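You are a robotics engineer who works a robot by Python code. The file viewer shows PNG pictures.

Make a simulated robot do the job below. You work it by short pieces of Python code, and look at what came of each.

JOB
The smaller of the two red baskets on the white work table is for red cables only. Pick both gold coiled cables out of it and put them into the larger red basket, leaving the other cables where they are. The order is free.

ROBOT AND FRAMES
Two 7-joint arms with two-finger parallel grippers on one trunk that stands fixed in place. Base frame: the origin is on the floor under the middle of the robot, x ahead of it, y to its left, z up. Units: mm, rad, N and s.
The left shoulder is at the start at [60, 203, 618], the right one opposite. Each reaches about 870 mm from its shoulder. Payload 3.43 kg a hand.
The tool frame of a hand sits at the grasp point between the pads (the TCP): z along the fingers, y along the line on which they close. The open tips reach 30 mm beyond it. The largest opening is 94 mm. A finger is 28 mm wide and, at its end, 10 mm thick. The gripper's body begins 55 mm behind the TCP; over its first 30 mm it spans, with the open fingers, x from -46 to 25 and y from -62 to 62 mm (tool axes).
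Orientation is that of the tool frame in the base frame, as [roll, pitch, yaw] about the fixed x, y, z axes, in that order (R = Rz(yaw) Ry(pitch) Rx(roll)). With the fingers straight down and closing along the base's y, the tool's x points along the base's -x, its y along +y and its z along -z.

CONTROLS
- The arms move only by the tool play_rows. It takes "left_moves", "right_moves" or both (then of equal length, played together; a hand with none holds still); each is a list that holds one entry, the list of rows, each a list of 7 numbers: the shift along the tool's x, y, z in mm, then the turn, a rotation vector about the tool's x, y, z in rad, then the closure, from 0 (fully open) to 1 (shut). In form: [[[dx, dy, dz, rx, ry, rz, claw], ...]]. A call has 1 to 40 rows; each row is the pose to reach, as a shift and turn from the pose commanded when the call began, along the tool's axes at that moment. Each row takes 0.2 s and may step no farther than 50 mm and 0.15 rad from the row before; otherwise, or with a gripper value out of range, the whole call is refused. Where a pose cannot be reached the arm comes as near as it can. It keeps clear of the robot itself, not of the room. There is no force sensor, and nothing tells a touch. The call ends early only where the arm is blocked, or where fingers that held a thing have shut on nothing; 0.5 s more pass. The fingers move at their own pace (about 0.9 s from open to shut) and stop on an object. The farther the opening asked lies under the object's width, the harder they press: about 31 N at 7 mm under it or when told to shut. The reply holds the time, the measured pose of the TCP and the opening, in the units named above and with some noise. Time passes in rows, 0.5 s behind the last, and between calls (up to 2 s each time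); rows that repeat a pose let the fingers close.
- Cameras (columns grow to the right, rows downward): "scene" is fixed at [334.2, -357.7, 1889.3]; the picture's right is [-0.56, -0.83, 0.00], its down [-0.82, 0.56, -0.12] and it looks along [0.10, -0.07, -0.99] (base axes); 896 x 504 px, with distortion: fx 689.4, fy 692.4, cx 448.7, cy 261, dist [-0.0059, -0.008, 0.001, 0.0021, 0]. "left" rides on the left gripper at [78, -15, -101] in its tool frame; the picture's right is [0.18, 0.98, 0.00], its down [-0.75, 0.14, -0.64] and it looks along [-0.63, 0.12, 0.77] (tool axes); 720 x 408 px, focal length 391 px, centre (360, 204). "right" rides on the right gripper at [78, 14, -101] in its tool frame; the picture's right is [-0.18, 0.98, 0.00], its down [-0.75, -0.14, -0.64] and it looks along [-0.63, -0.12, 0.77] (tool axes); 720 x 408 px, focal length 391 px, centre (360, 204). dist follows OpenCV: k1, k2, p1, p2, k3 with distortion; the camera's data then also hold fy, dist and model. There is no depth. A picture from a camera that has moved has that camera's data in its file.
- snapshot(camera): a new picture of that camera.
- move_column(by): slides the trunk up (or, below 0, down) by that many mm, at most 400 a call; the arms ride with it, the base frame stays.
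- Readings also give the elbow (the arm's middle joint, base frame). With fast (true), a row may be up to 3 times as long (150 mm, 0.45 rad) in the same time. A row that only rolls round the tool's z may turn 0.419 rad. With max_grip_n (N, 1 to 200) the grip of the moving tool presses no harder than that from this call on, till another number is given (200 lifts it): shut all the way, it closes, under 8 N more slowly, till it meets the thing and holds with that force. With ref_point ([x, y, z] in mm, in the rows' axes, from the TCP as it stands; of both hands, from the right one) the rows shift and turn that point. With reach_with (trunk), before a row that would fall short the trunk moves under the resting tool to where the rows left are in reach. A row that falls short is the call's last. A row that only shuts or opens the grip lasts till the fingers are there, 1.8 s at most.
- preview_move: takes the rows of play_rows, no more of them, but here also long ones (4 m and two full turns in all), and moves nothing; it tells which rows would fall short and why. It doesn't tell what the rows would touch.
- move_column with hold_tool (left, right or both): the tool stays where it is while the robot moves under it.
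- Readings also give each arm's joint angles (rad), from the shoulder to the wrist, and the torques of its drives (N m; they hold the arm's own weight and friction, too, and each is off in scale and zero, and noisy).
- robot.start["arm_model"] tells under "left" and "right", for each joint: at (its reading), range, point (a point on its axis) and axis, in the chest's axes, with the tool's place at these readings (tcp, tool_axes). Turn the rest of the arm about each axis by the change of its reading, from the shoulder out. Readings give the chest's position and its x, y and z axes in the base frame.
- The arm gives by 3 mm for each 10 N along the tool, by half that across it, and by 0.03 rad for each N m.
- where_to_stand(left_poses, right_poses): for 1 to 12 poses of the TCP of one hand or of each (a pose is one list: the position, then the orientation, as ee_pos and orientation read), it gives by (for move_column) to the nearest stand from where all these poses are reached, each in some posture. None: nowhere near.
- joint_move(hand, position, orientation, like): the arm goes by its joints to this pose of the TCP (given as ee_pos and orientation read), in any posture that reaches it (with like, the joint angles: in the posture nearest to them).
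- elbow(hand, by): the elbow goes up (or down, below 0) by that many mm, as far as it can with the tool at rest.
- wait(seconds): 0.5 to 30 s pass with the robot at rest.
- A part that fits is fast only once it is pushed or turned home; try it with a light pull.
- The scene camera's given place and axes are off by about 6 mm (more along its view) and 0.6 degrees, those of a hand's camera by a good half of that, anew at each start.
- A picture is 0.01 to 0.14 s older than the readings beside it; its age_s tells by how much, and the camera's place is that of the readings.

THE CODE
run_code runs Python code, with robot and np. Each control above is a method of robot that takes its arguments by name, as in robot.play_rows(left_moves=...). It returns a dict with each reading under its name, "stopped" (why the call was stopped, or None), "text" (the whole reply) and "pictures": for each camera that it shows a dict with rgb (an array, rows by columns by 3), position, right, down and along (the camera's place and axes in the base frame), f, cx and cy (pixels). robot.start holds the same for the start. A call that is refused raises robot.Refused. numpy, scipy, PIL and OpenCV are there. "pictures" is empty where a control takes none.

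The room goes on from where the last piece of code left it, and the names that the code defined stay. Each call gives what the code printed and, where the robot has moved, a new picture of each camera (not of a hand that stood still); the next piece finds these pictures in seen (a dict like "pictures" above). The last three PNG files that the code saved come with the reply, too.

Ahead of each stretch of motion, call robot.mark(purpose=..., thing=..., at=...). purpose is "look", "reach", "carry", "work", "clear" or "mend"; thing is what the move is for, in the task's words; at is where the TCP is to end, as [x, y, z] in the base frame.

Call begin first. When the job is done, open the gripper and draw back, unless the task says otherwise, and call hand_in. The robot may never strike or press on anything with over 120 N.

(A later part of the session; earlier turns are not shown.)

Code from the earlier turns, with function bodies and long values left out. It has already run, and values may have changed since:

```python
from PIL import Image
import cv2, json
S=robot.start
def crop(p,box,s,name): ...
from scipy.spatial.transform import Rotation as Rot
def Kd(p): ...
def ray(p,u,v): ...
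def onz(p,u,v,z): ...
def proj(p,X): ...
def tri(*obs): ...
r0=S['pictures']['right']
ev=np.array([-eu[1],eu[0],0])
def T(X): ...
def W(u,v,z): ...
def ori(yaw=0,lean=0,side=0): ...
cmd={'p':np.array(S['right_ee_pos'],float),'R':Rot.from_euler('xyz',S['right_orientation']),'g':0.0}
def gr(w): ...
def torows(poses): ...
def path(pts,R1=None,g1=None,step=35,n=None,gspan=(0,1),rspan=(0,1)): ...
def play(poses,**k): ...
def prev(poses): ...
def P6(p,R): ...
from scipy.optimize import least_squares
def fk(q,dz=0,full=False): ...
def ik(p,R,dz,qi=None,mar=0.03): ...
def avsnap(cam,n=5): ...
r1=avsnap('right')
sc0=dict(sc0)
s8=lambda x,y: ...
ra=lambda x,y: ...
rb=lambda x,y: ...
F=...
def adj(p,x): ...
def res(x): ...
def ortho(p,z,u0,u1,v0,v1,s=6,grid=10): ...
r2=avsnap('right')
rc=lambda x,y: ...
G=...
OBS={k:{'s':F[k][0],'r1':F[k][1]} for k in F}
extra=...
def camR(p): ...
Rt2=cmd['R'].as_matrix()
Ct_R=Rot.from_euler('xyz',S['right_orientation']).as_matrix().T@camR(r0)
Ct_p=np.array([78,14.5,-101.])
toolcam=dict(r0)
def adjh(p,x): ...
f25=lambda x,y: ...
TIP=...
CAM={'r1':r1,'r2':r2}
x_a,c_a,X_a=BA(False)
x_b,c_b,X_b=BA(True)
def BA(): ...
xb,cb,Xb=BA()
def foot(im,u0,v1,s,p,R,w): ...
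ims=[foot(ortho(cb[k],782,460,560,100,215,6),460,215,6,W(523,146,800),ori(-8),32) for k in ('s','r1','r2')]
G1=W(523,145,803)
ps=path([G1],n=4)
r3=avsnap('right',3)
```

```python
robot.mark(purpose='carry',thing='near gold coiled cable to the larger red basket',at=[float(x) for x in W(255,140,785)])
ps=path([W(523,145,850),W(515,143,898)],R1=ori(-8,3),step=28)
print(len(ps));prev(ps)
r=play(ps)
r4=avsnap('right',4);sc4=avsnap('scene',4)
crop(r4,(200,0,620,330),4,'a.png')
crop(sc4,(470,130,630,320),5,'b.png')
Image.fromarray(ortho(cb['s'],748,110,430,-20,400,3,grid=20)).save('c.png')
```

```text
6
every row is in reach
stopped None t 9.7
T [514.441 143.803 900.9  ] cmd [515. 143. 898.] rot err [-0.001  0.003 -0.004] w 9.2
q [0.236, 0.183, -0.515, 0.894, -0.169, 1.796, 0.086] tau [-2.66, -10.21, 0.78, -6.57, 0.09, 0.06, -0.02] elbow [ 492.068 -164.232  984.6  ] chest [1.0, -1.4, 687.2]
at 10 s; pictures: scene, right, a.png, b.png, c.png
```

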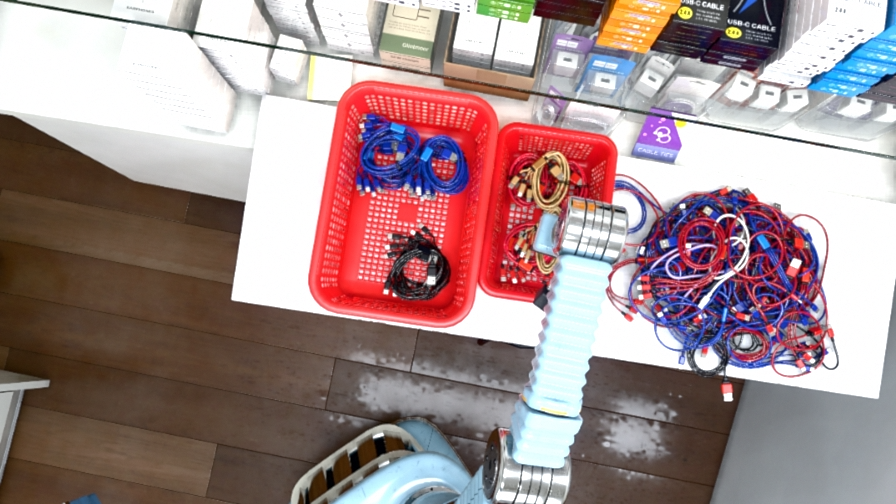

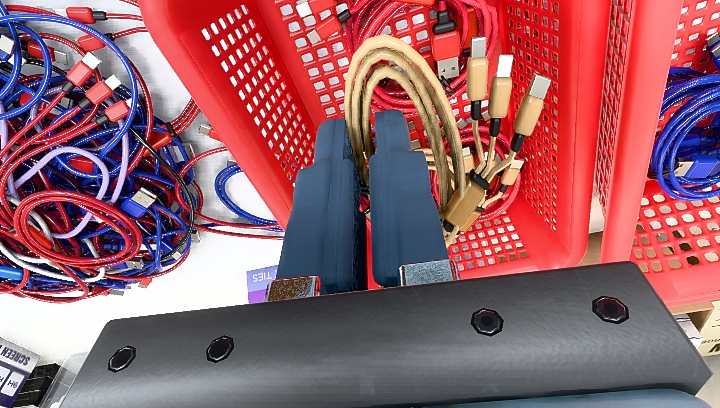

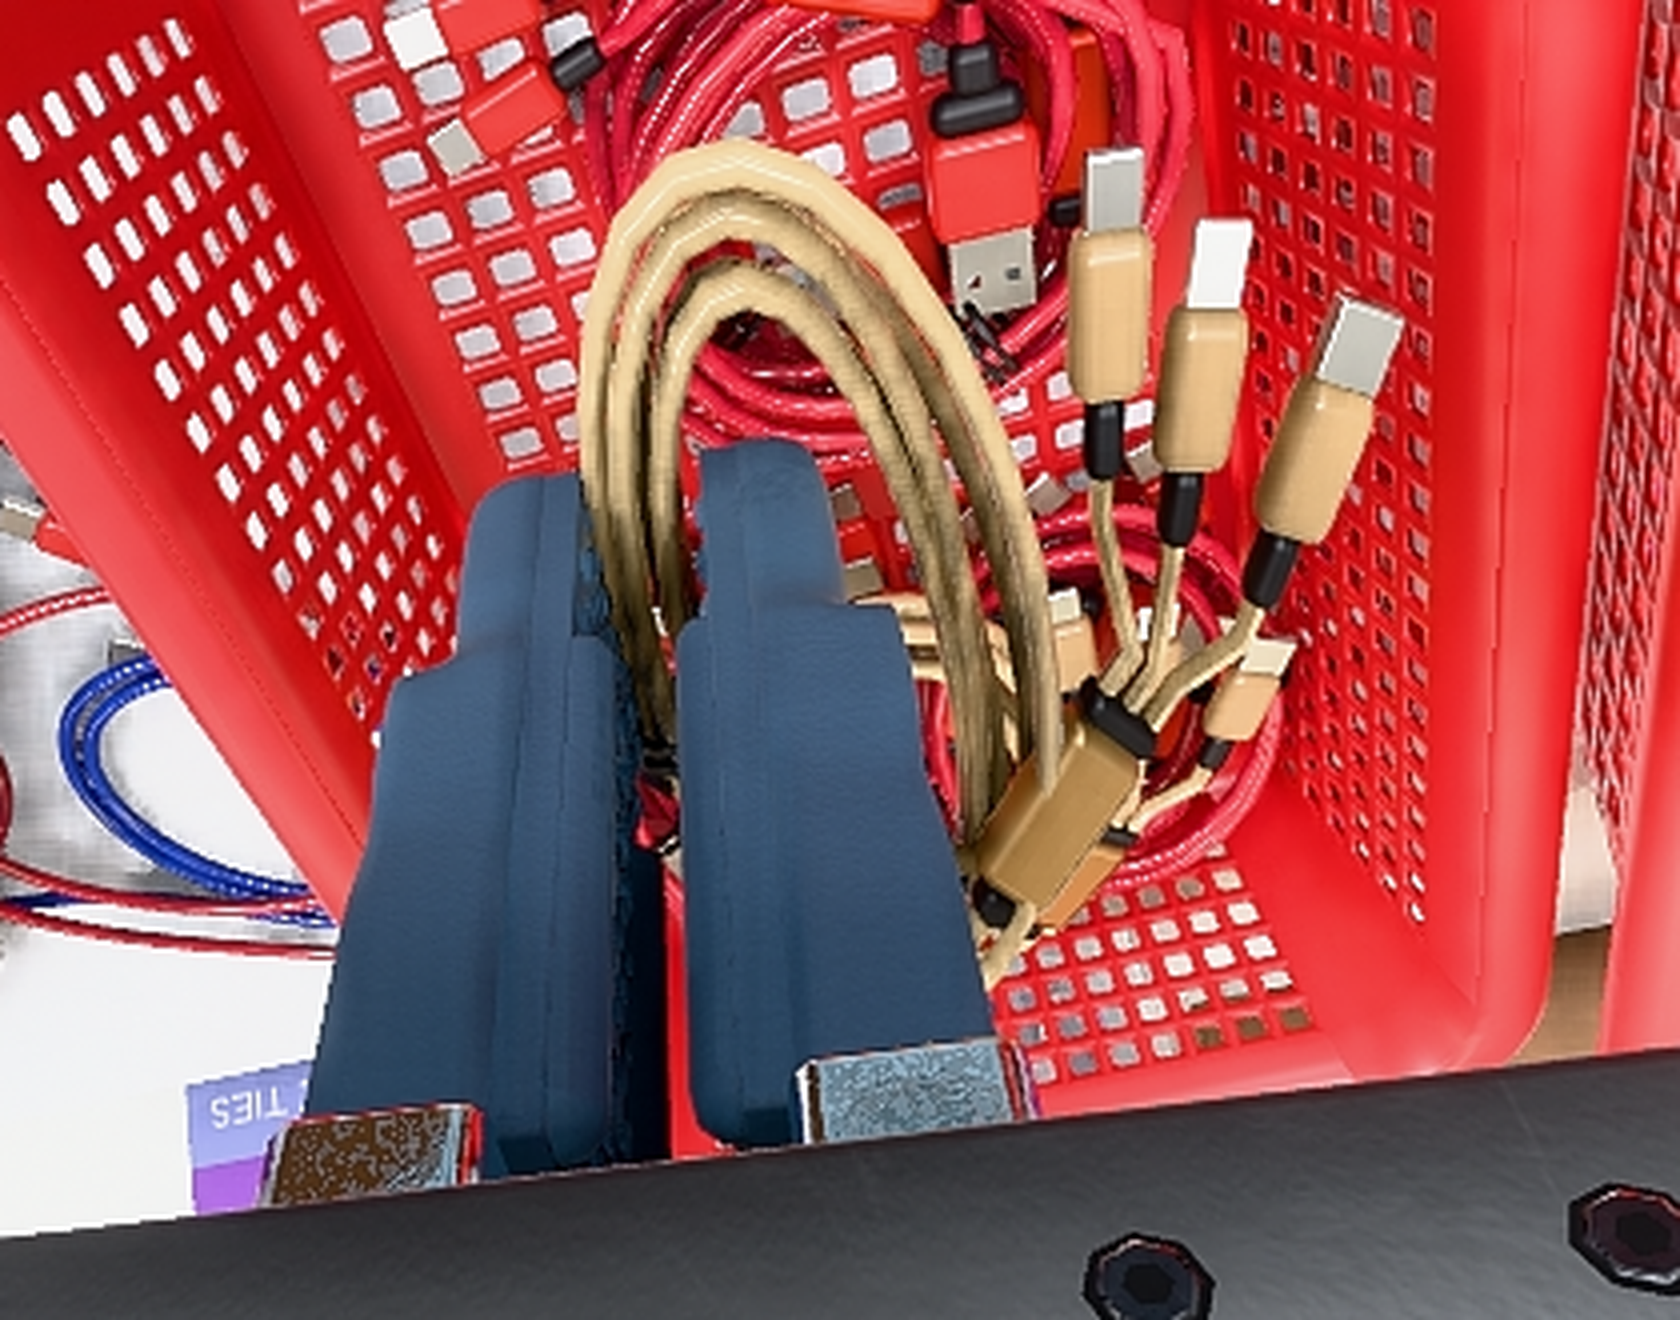

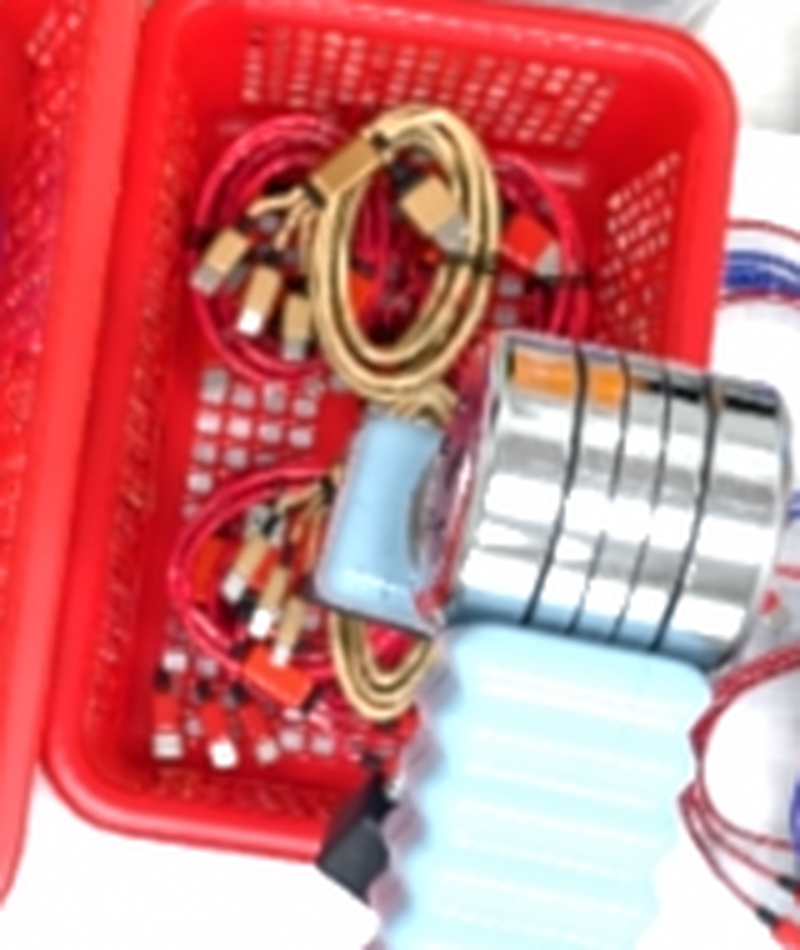

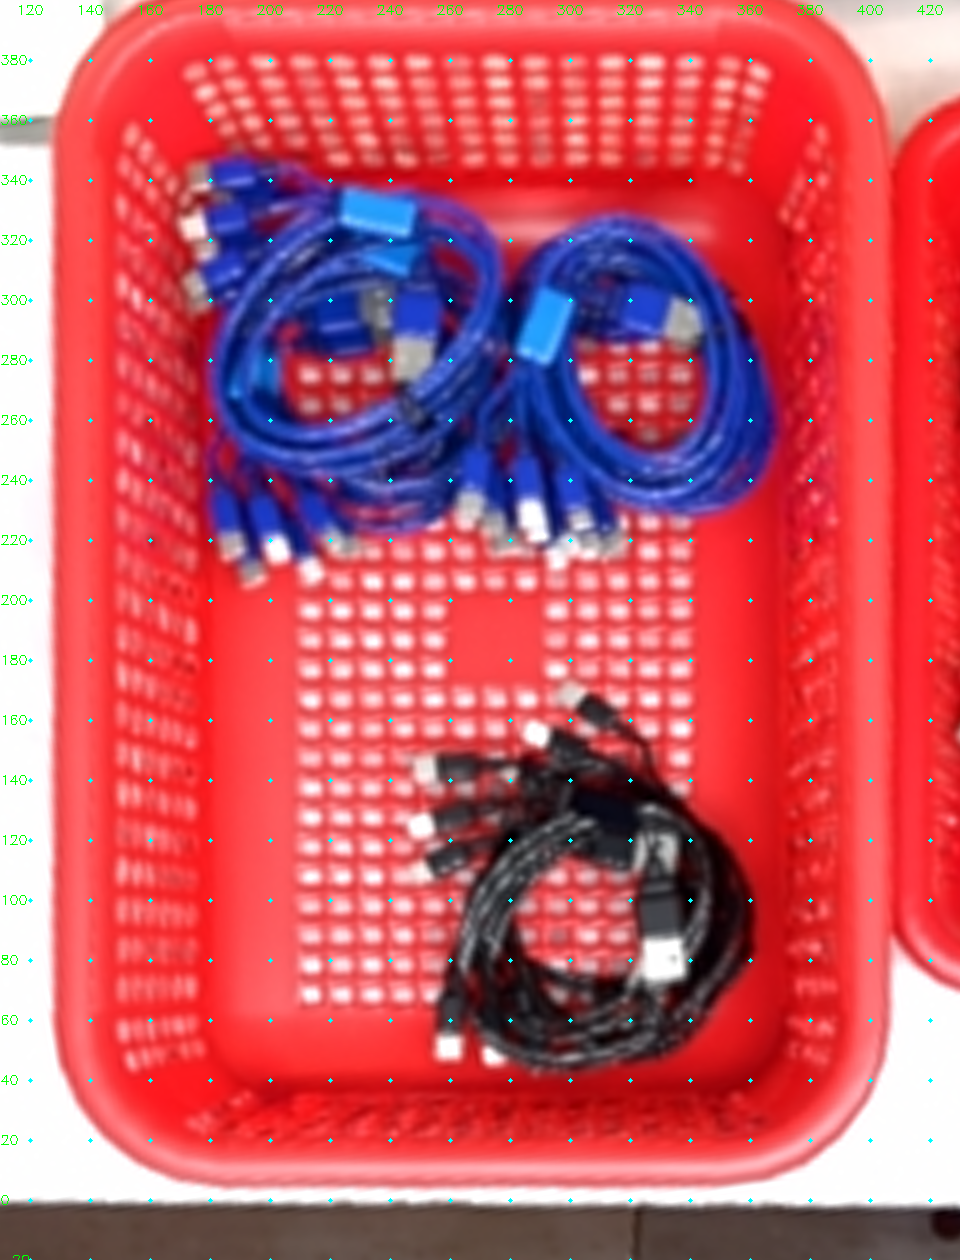

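```python
s5=lambda x,y:(470+x/5-.5,130+y/5-.5)
sA=adj(sc4,xb[:6]);r4A=adjh(r4,xb[6:12])
for a,b in [((262,622),(1220,262)),((236,585),(1360,345)),((281,650),(1113,190)),((381,712),(730,165))]:
    X,e=tri((sA,*s5(*a)),(r4A,*rc(*b)));print(T(X),e)
from scipy import ndimage as ndi
g=ortho(cb['s'],782,420,540,100,211,1,grid=0).astype(int)
mg=(g[...,0]>200)&(g[...,1]>150)&(g[...,0]-g[...,2]>45)&(g[...,1]-g[...,2]>25)
yy,xx=np.nonzero(mg);L=np.c_[420+xx-523,211-yy-145].astype(float)
for c in [(432.9,150.1),(446.3,138.8),(456.2,128.3)]:
    L=np.r_[L,[[c[0]-523+5*np.cos(t),c[1]-145+5*np.sin(t)] for t in np.arange(0,6.3,.5)]]
o=ortho(cb['s'],762,150,400,20,260,1,grid=0).astype(int)
ob=(o[...,0]<110)&(o[...,0]-o[...,2]<50)
ob=ndi.binary_opening(ob,iterations=1).astype(np.uint8)
for uu,vv in [(252,144),(250,125),(251,110),(260,51),(274,48),(289,156),(301,169),(194,209),(214,210),(187,218),(202,217),(226,219),(296,214),(275,220),(312,219)]:
    x=T(onz(cb['s'],*proj(cb['s'],W(uu,vv,748))[0],760));cv2.circle(ob,(int(x[0]-150),int(260-x[1])),5,1,-1)
ob[:,:178-150]=1;ob[:,368-150:]=1;ob[260-40:]=1
D=ndi.distance_transform_edt(1-ob)-ndi.distance_transform_edt(ob)
Fg=np.array([[s*x,y] for s in (-1,1) for x in (14,24) for y in (-14,-7,0,7,14)],float)
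best=[]
for yaw in range(-90,91,10):
    c,s=np.cos(np.radians(yaw)),np.sin(np.radians(yaw));Q=np.r_[L[::3],Fg]@np.array([[c,s],[-s,c]])
    bb=(-99,)
    for u in range(200,350,2):
        for v in range(60,220,2):
            i=np.clip((260-v-Q[:,1]).astype(int),0,239);j=np.clip((u-150+Q[:,0]).astype(int),0,249)
            d=D[i,j];sc_=d.min()+np.minimum(d,0).sum()/50
            if sc_>bb[0]: bb=(sc_,d.min(),yaw,u,v)
    print(bb)
```

```text
[462.912 126.558 875.71 ] [0.272 0.272]
[453.508 135.829 878.503] [0.407 0.407]
[469.797 119.49  872.827] [0.338 0.338]
[498.384 103.531 885.957] [1.73 1.73]
(np.float64(-6.492024273841912), np.float64(-3.605551275463989), -90, 234, 138)
(np.float64(-6.231913622971193), np.float64(-4.0), -80, 242, 132)
(np.float64(-5.603819906541274), np.float64(-3.1622776601683795), -70, 220, 120)
(np.float64(-5.143951360733663), np.float64(-3.1622776601683795), -60, 238, 124)
(np.float64(-4.744485655654802), np.float64(-3.1622776601683795), -50, 242, 126)
(np.float64(-3.8342955328423773), np.float64(-3.0), -40, 246, 134)
(np.float64(-5.669676934665565), np.float64(-4.123105625617661), -30, 256, 142)
(np.float64(-5.705571006857449), np.float64(-4.123105625617661), -20, 262, 152)
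(np.float64(-6.071116419665275), np.float64(-4.0), -10, 272, 158)
(np.float64(-5.290311012948008), np.float64(-3.1622776601683795), 0, 276, 164)
(np.float64(-5.063819906541273), np.float64(-3.1622776601683795), 10, 274, 168)
(np.float64(-5.96835339610538), np.float64(-3.605551275463989), 20, 276, 168)
(np.float64(-5.767317804072615), np.float64(-3.1622776601683795), 30, 268, 160)
(np.float64(-5.392049727679416), np.float64(-3.1622776601683795), 40, 262, 162)
(np.float64(-4.6693150514132), np.float64(-3.1622776601683795), 50, 254, 174)
(np.float64(-4.036568542494924), np.float64(-3.0), 60, 256, 176)
(np.float64(-4.352824377011582), np.float64(-3.1622776601683795), 70, 246, 186)
(np.float64(-2.304852813742386), np.float64(-2.0), 80, 246, 194)
(np.float64(-2.4297056274847715), np.float64(-2.0), 90, 244, 200)
at 10 s; pictures: none, as the robot has not moved
```

```python
robot.mark(purpose='carry',thing='near gold coiled cable to the larger red basket',at=[float(x) for x in W(246,190,778)])
ps=path([W(400,152,903),W(305,175,888),W(248,190,828)],R1=ori(62,2),step=42)
print(len(ps));pv=robot.preview_move(right_moves=[torows(ps)]);print(pv['text'])
q=np.array(r['right_joint angles'])
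for p,R,g in ps:
    q,e=ik(p,R,70,q);print(T(p).round(),q,round(e,1))
if 'short' not in pv['text']:
    r=play(ps)
    r5=avsnap('right',4);sc5=avsnap('scene',4)
    crop(r5,(160,0,640,330),3.5,'a.png')
    crop(sc5,(300,130,500,330),5,'b.png')
```

```text
15
every row is in reach
[511. 143. 898.] [ 0.227  0.18  -0.51   0.914 -0.177  1.779  0.086] 0.0
[500. 143. 900.] [ 0.208  0.184 -0.497  0.915 -0.186  1.783  0.071] 0.0
[484. 144. 901.] [ 0.182  0.192 -0.478  0.912 -0.198  1.789  0.044] 0.0
[462. 145. 902.] [ 0.154  0.208 -0.454  0.904 -0.208  1.797  0.006] 0.0
[437. 148. 903.] [ 0.126  0.235 -0.428  0.884 -0.216  1.807 -0.043] 0.0
[410. 151. 903.] [ 0.1    0.272 -0.401  0.851 -0.22   1.821 -0.103] 0.0
[381. 155. 902.] [ 0.081  0.324 -0.373  0.799 -0.22   1.841 -0.172] 0.0
[351. 162. 899.] [ 0.072  0.395 -0.345  0.72  -0.215  1.866 -0.251] 0.0
[323. 170. 893.] [ 0.071  0.475 -0.318  0.624 -0.209  1.895 -0.337] 0.0
[300. 176. 886.] [ 0.072  0.547 -0.296  0.536 -0.206  1.921 -0.424] 0.0
[281. 181. 873.] [ 0.066  0.583 -0.278  0.529 -0.209  1.902 -0.496] 0.0
[267. 185. 857.] [ 0.058  0.593 -0.263  0.576 -0.215  1.852 -0.554] 0.0
[256. 188. 842.] [ 0.054  0.597 -0.252  0.626 -0.219  1.804 -0.598] 0.0
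[250. 189. 832.] [ 0.052  0.599 -0.244  0.659 -0.223  1.772 -0.628] 0.0
[248. 190. 828.] [ 0.052  0.6   -0.242  0.67  -0.224  1.761 -0.639] 0.0
stopped None t 13.8
T [249.127 188.652 828.1  ] cmd [248. 190. 828.] rot err [-0.003  0.003  0.001] w 9.2
q [0.052, 0.593, -0.232, 0.67, -0.23, 1.772, -0.634] tau [-5.64, -16.51, 1.04, -6.26, -0.02, -0.09, 0.03] elbow [371.057 -95.785 927.6  ] chest [2.1, 0.4, 687.9]
at 14 s; pictures: scene, right, a.png, b.png
```

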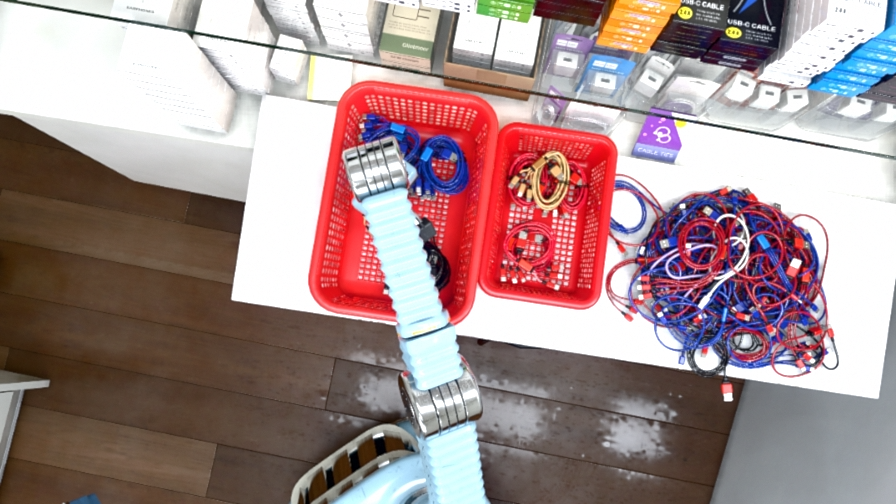

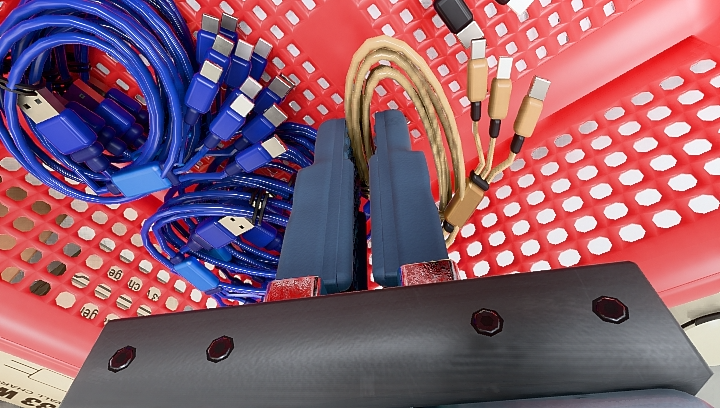

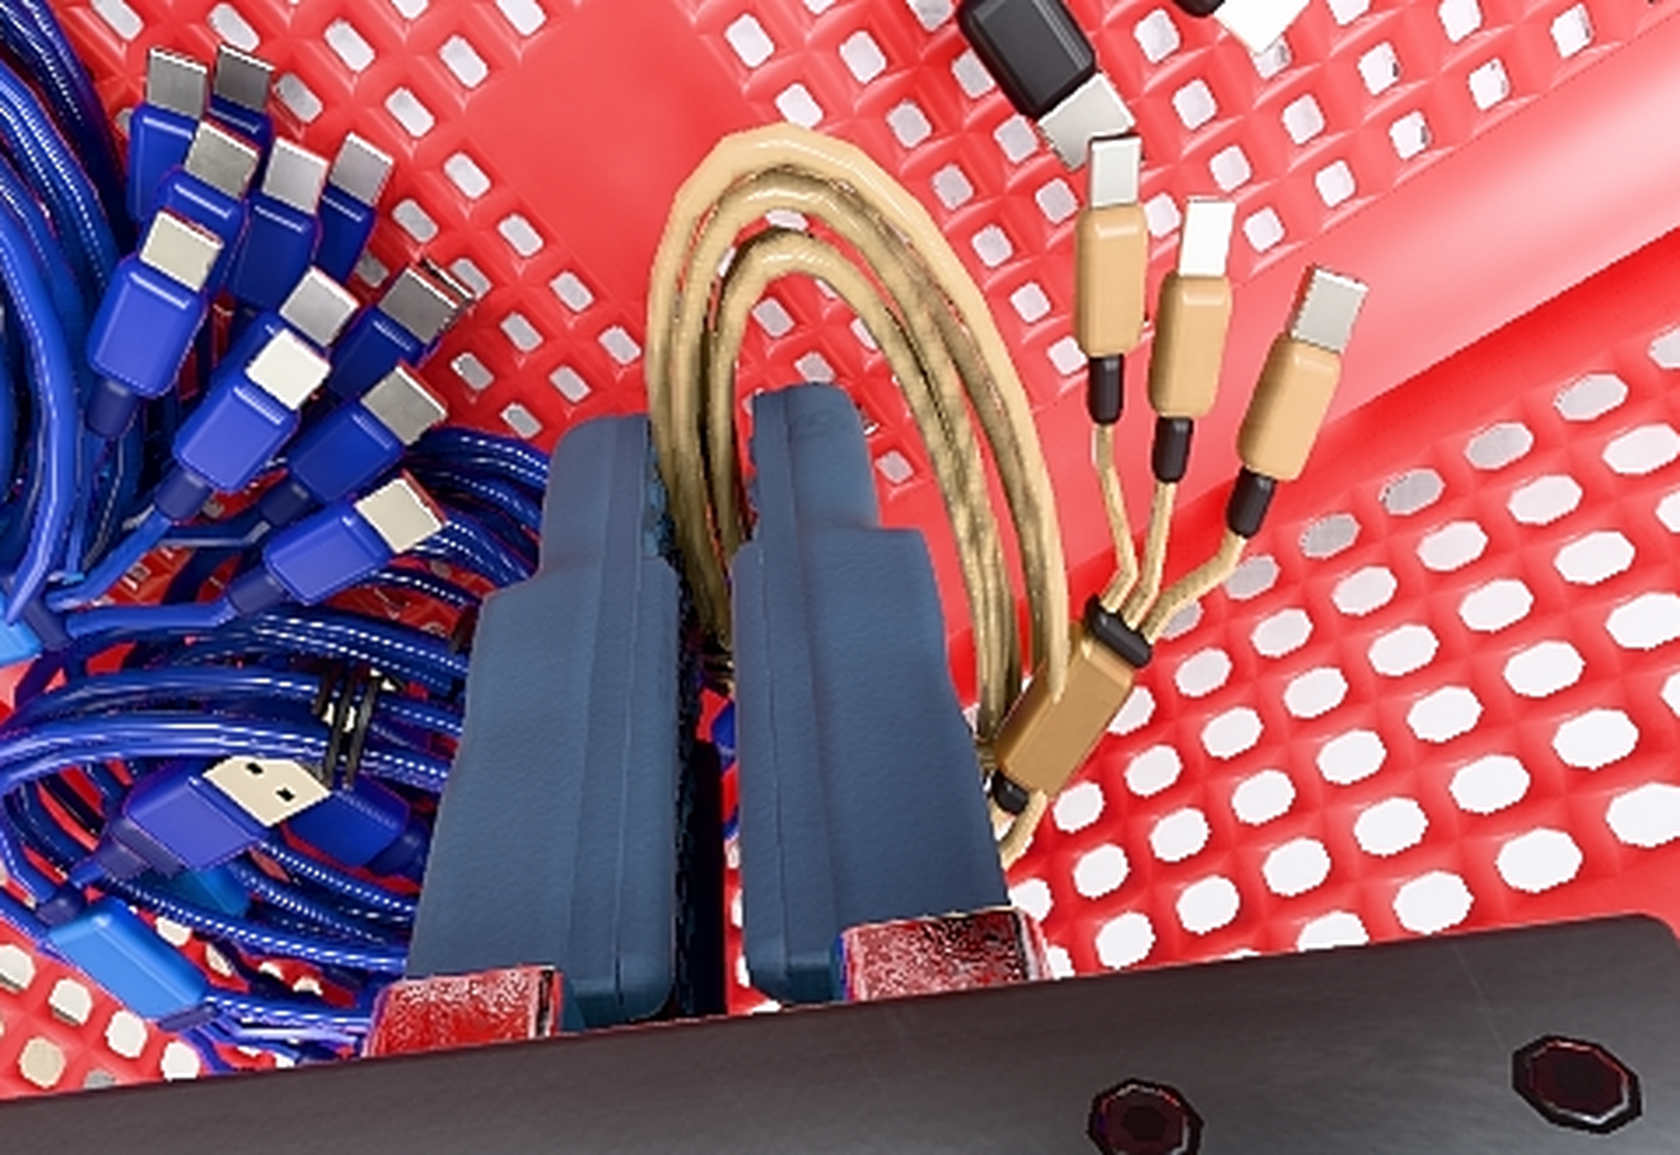

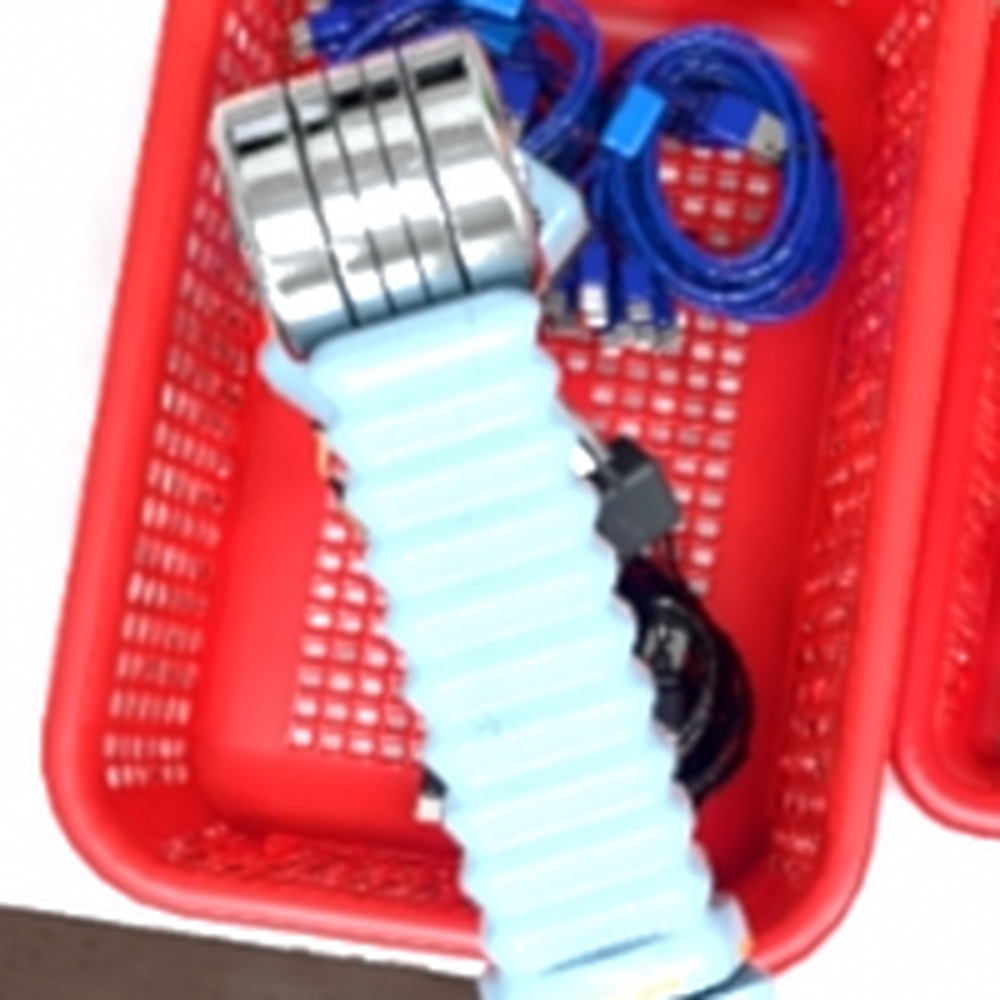

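```python
r5A=adjh(r5,xb[6:12])
rd=lambda x,y:(160+x/3.5-.5,y/3.5-.5)
so=lambda u,v:tuple(proj(cb['s'],W(u,v,748))[0])
for a,b in [((252,144),(1085,120)),((250,125),(1262,5)),((267,231),(400,515)),((288,229),(287,370)),((275,187),(625,135))]:
    X,e=tri((cb['s'],*so(*a)),(r5A,*rd(*b)));print(T(X),e)
def held(L,yaw0,yaw1,sq):
    R2=lambda a:np.array([[np.cos(a),np.sin(a)],[-np.sin(a),np.cos(a)]])
    return (L@R2(-np.radians(yaw0))*[sq,1])@R2(np.radians(yaw1))
ims=[]
tu,tv=247,188
for cam,z,sq in [(cb['s'],780,.73),(cb['s'],750,1),(r5A,750,.73)]:
    im=ortho(cam,z,160,310,90,260,4)
    for a in held(L[::4],-8,62,sq): cv2.circle(im,(int((tu+a[0]-160)*4),int((260-tv-a[1])*4)),1,(255,255,0),-1)
    ims.append(foot(im,160,260,4,W(tu,tv,780),ori(62),26))
Image.fromarray(np.hstack(ims)).save('a.png')
```

```text
[256.527 137.715 791.274] [0.009 0.009]
[254.129 120.021 787.284] [0.073 0.073]
[269.826 218.857 798.079] [2.033 2.033]
[288.724 218.811 791.29 ] [2.527 2.527]
[274.244 185.759 748.395] [1.46 1.46]
at 14 s; pictures: a.png
```

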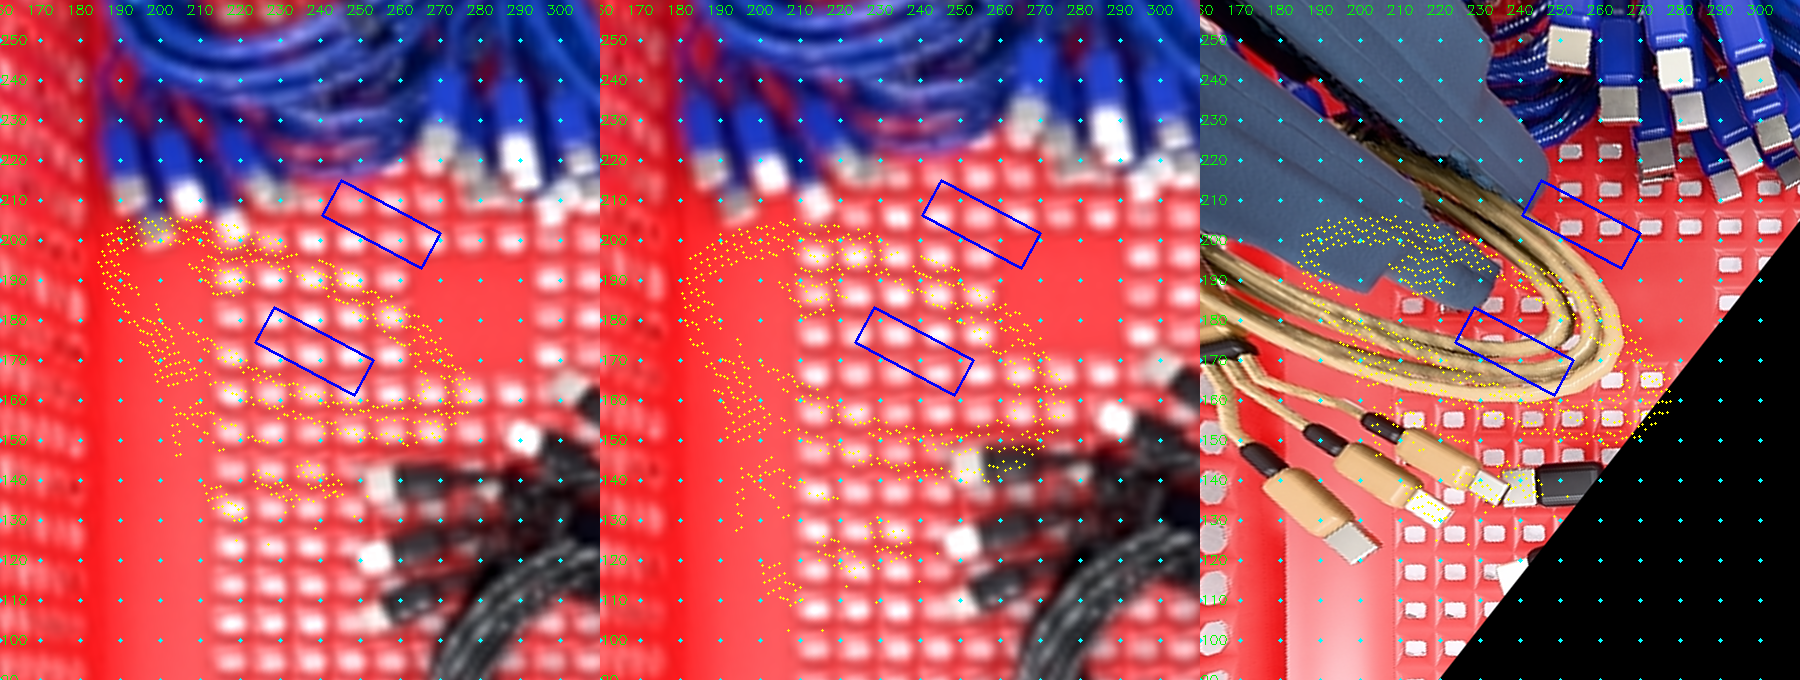

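```python
D1=W(247,184.5,778)
robot.mark(purpose='carry',thing='near gold coiled cable to the larger red basket',at=[float(x) for x in D1])
ps=path([W(247,188.5,798),D1],R1=ori(62,0),n=5)
r=play(ps)
robot.mark(purpose='clear',thing='near gold coiled cable',at=[float(x) for x in W(260,180,890)])
r=play([(cmd['p'],cmd['R'],gr(25))])
r6=avsnap('right',3)
crop(r6,(160,0,640,330),3.5,'a.png')
```

```text
stopped None t 15.1
T [245.515 182.842 777.9  ] cmd [247.  184.5 778. ] rot err [0.003 0.002 0.001] w 9.2
q [0.052, 0.538, -0.23, 0.927, -0.225, 1.6, -0.595] tau [-6.03, -16.38, 1.41, -6.5, -0.07, -0.01, 0.05] elbow [388.502 -98.554 942.4  ] chest [2.1, 0.5, 687.8]
stopped None t 15.7
T [245.84  183.962 778.4  ] cmd [247.  184.5 778. ] rot err [0.003 0.004 0.001] w 25.0
q [0.054, 0.536, -0.23, 0.925, -0.225, 1.602, -0.597] tau [-5.58, -15.51, 1.49, -6.85, -0.02, 0.07, 0.03] elbow [388.502 -98.554 942.4  ] chest [2.1, 0.5, 687.9]
at 16 s; pictures: scene, right, a.png
```

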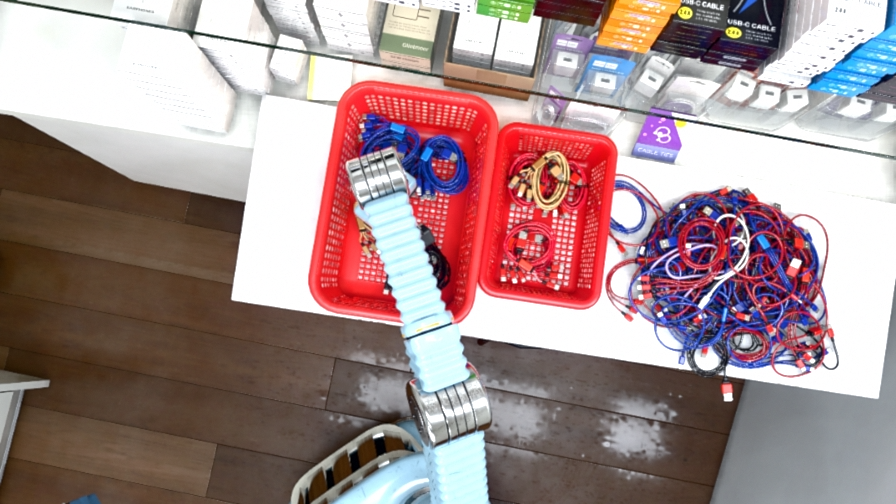

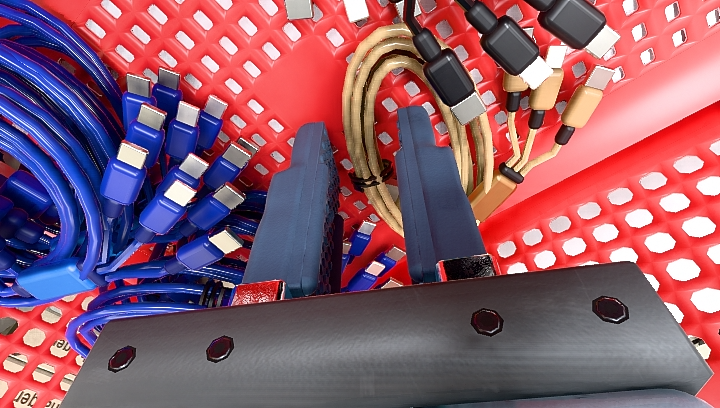

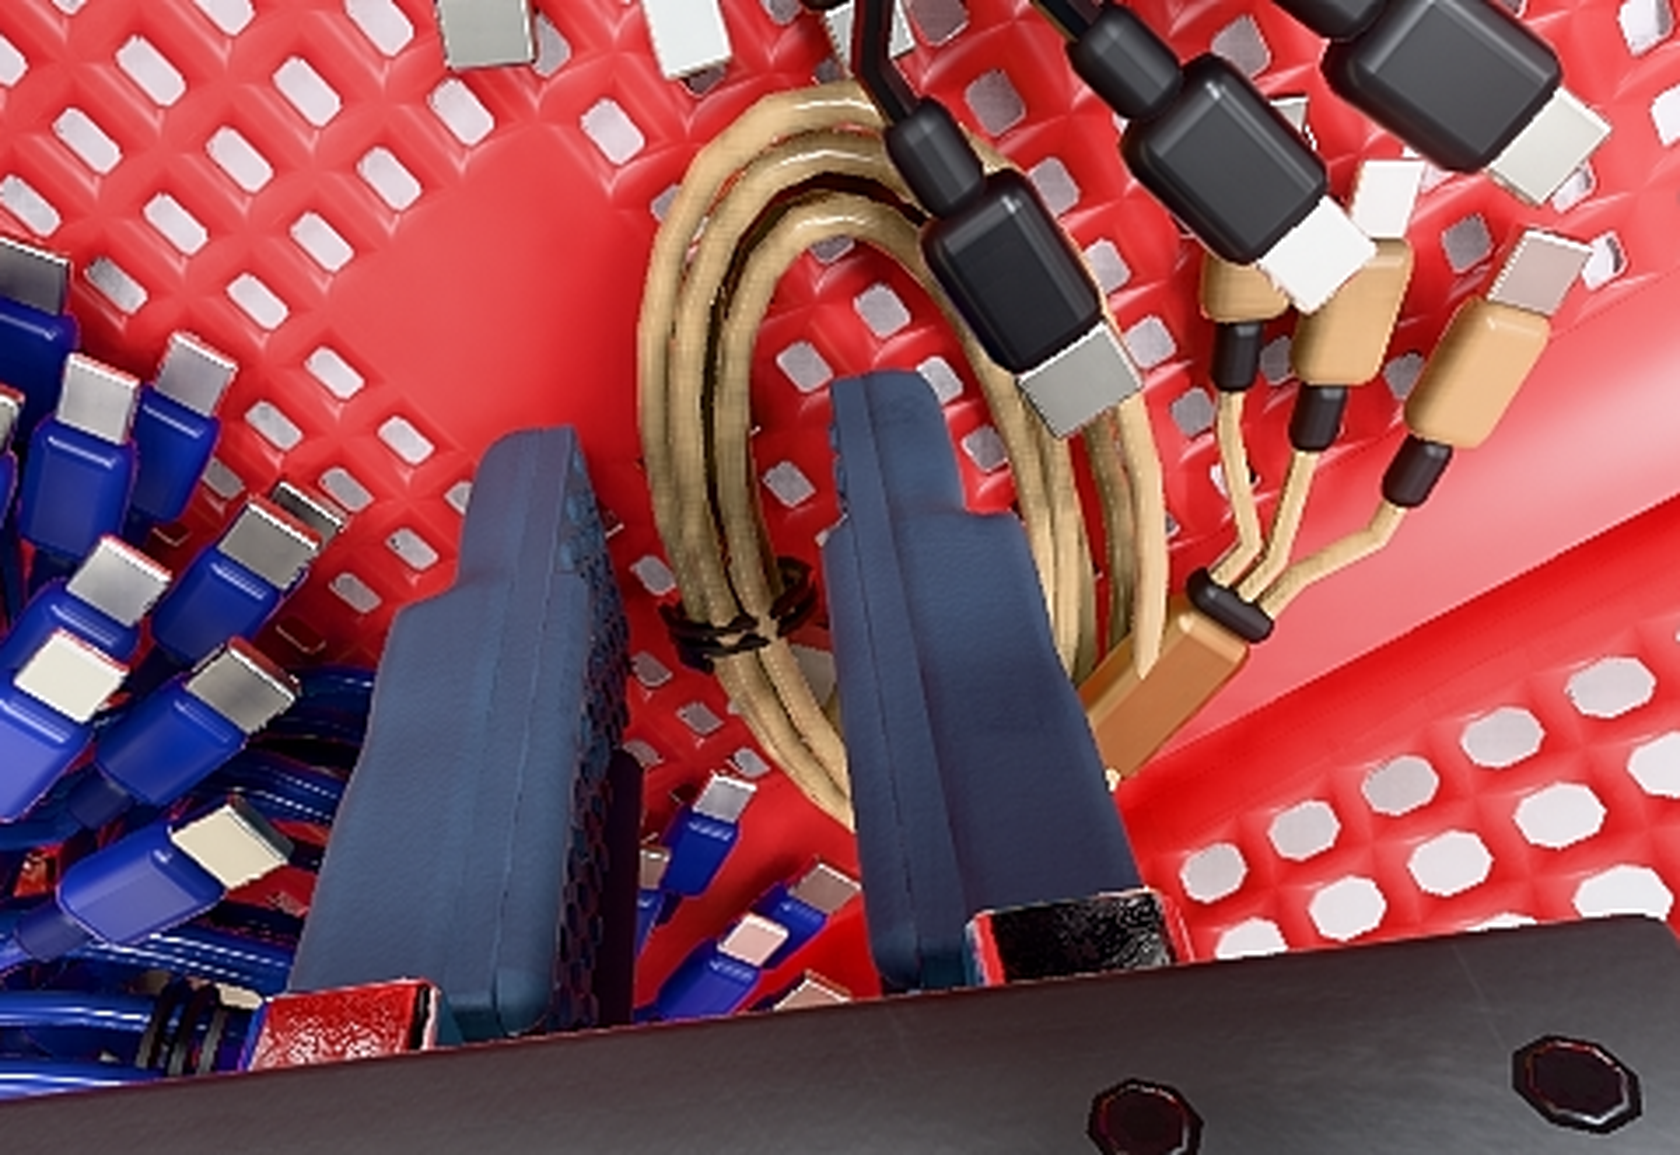

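```python
sc6=avsnap('scene',5);s6A=adj(sc6,xb[:6])
G2=W(519.5,251,803.5);RG2=ori(-16,4)
ims=[foot(ortho(c,781,460,560,205,325,6),460,325,6,G2-2*ev,RG2,32) for c in (cb['s'],s6A,cb['r1'])]
Image.fromarray(np.hstack(ims)).save('a.png')
ps=path([W(247,184.5,825),W(275,178,878),W(390,185,895),W(490,222,872),W(519.5,247,830)],R1=ori(-16,7),g1=gr(32),step=46,rspan=(0.1,0.92),gspan=(0.2,0.5))
print(len(ps));prev(ps)
q=np.array(r['right_joint angles'])
for p,R,g in ps:
    q,e=ik(p,R,70,q);print(T(p).round(),q,round(e,1),T(fk(q,70,True)[2][5]).round())
```

```text
20
every row is in reach
[247. 185. 781.] [ 0.063  0.547 -0.229  0.907 -0.22   1.607 -0.605] 0.0 [247. 185. 986.]
[247. 185. 789.] [ 0.061  0.554 -0.228  0.87  -0.22   1.638 -0.609] 0.0 [247. 185. 994.]
[247. 185. 802.] [ 0.06   0.568 -0.227  0.806 -0.219  1.688 -0.616] 0.0 [ 247.  185. 1007.]
[247. 185. 819.] [ 0.059  0.592 -0.227  0.712 -0.217  1.758 -0.621] 0.0 [ 247.  184. 1024.]
[249. 184. 839.] [ 0.057  0.618 -0.239  0.599 -0.207  1.836 -0.553] 0.0 [ 250.  182. 1044.]
[260. 180. 863.] [ 0.064  0.632 -0.252  0.485 -0.2    1.922 -0.485] 0.0 [ 263.  177. 1068.]
[277. 178. 879.] [ 0.075  0.615 -0.268  0.45  -0.194  1.956 -0.408] 0.0 [ 280.  173. 1084.]
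[299. 179. 885.] [ 0.087  0.56  -0.288  0.509 -0.189  1.93  -0.325] 0.0 [ 302.  171. 1090.]
[328. 180. 890.] [ 0.111  0.501 -0.311  0.571 -0.184  1.901 -0.252] 0.0 [ 332.  170. 1095.]
[360. 182. 894.] [ 0.146  0.451 -0.337  0.617 -0.175  1.875 -0.187] 0.0 [ 365.  170. 1099.]
[390. 185. 895.] [ 0.184  0.414 -0.362  0.647 -0.163  1.852 -0.123] 0.0 [ 395.  170. 1100.]
[419. 191. 893.] [ 0.233  0.4   -0.386  0.65  -0.143  1.835 -0.065] 0.0 [ 423.  174. 1097.]
[446. 200. 888.] [ 0.298  0.412 -0.406  0.62  -0.111  1.826 -0.016] 0.0 [ 449.  181. 1092.]
[469. 211. 881.] [ 0.367  0.439 -0.42   0.572 -0.075  1.823  0.034] 0.0 [ 472.  190. 1085.]
[487. 220. 873.] [ 0.427  0.47  -0.429  0.522 -0.043  1.822  0.089] 0.0 [ 489.  198. 1077.]
[500. 229. 864.] [ 0.464  0.489 -0.437  0.508 -0.021  1.803  0.147] 0.0 [ 501.  204. 1067.]
[509. 236. 851.] [ 0.489  0.499 -0.441  0.526 -0.008  1.768  0.168] 0.0 [ 509.  211. 1055.]
[515. 242. 840.] [ 0.509  0.509 -0.438  0.539  0.     1.742  0.156] 0.0 [ 515.  217. 1044.]
[518. 246. 833.] [ 0.521  0.516 -0.437  0.547  0.006  1.725  0.149] 0.0 [ 518.  221. 1036.]
[520. 247. 830.] [ 0.525  0.519 -0.437  0.549  0.008  1.719  0.147] 0.0 [ 520.  222. 1034.]
at 16 s; pictures: scene, a.png
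```

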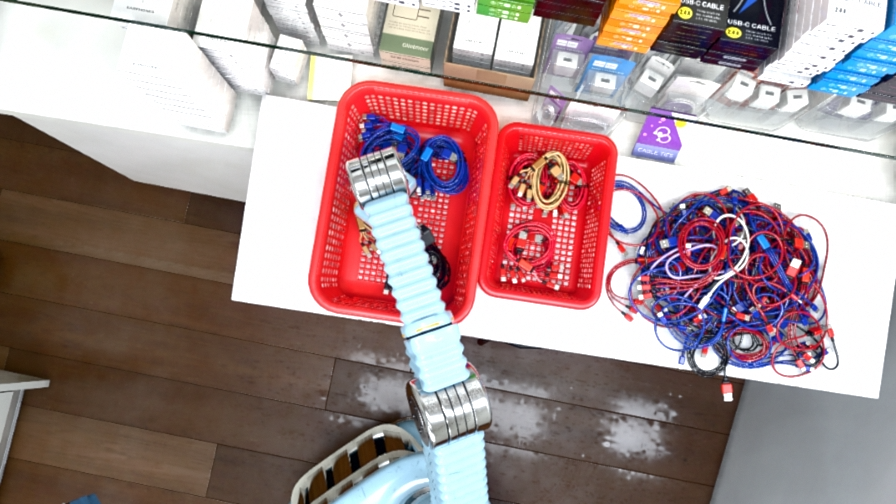

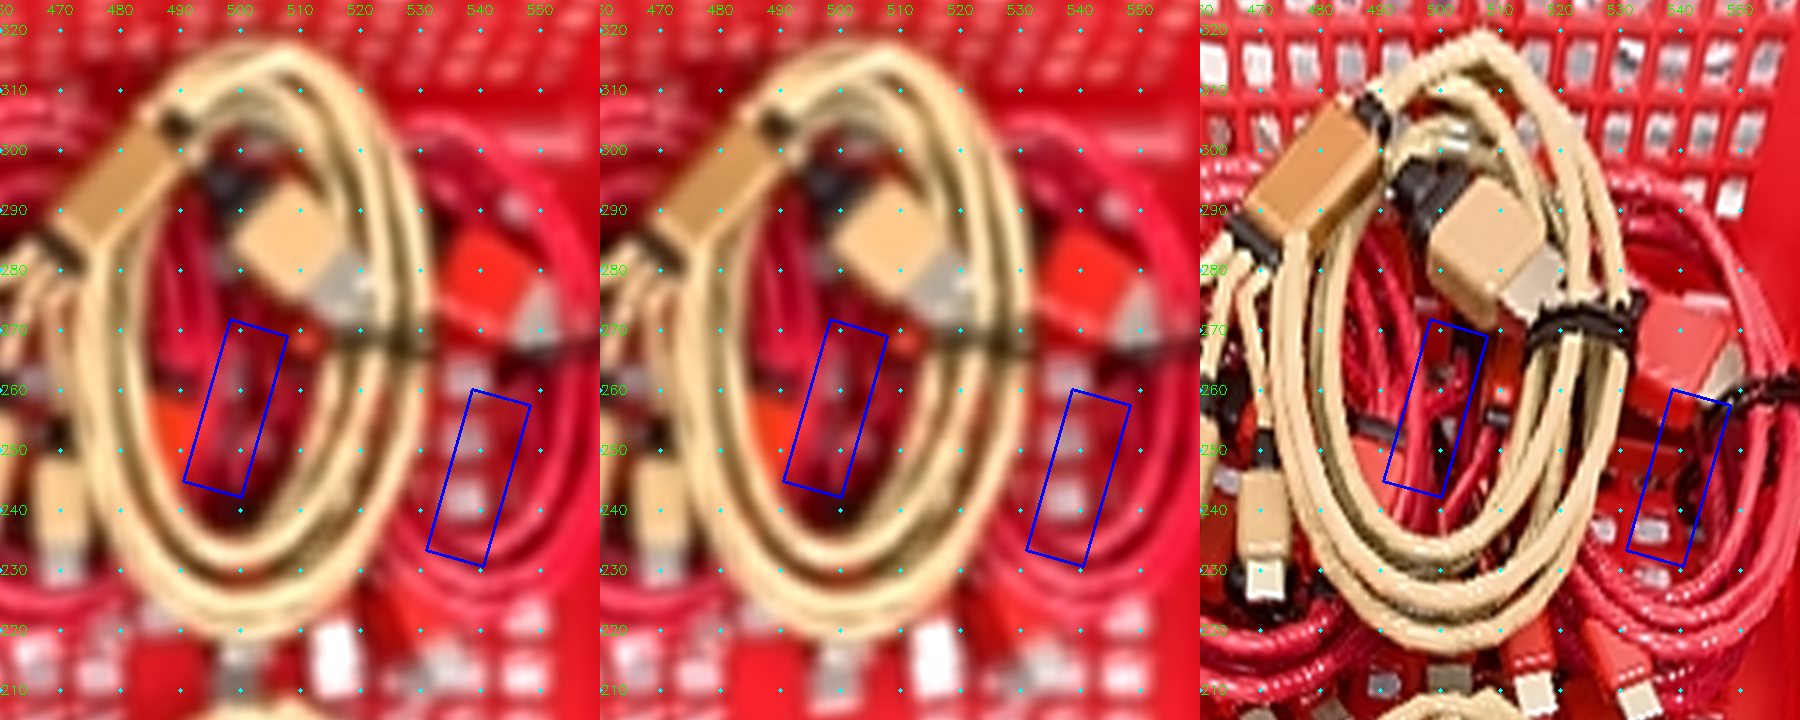

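```python
G2=W(520.5,248.5,804);RG2=ori(-16,4)
robot.mark(purpose='reach',thing='far gold coiled cable',at=[float(x) for x in G2])
ps=path([W(247,184.5,825),W(275,178,878),W(390,185,896),W(490,222,872),W(520,246,830),G2],R1=ori(-16,7),g1=gr(32),step=44,rspan=(0.1,0.86),gspan=(0.2,0.5))
ps2=[]
for i,(p,R,g) in enumerate(ps):
    t=T(p)
    if t[0]>500 and t[2]<835: R=ori(-16,4+3*(t[2]-804)/31)
    ps2.append((p,R,g))
for p,R,g in ps2[-8:]: print(T(p).round(1),T(p+R.apply([0,0,30])).round(1))
pv=robot.preview_move(right_moves=[torows(ps2)]);print(len(ps2),pv['text'])
if 'short' not in pv['text']:
    r=play(ps2)
    r7=avsnap('right',3);sc7=avsnap('scene',5)
    crop(r7,(200,0,620,330),4,'a.png')
    Image.fromarray(np.hstack([ortho(c,755,150,400,20,360,3,grid=20) for c in (cb['s'],adj(sc7,xb[:6]))])).save('b.png')
```

```text
[471.3 211.9 880.5] [471.  215.1 850.7]
[490.3 222.2 871.8] [490.2 225.6 842. ]
[506.2 233.1 858.5] [506.2 236.8 828.7]
[517.1 242.4 841.8] [517.1 246.1 812. ]
[520.1 246.4 827.3] [520.1 249.7 797.5]
[520.4 248.  815.2] [520.4 250.6 785.3]
[520.5 248.5 806.9] [520.5 250.7 777. ]
[520.5 248.5 804. ] [520.5 250.6 774.1]
21 every row is in reach
stopped None t 20.2
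T [522.825 247.933 809.   ] cmd [520.5 248.5 804. ] rot err [-0.004 -0.004  0.002] w 30.9
q [0.539, 0.531, -0.431, 0.586, 0.01, 1.716, 0.14] tau [-3.05, -11.83, -0.05, -3.46, -0.1, 0.31, 0.02] elbow [482.054 -67.771 909.2  ] chest [0.6, 0.5, 687.5]
at 20 s; pictures: scene, right, a.png, b.png
```

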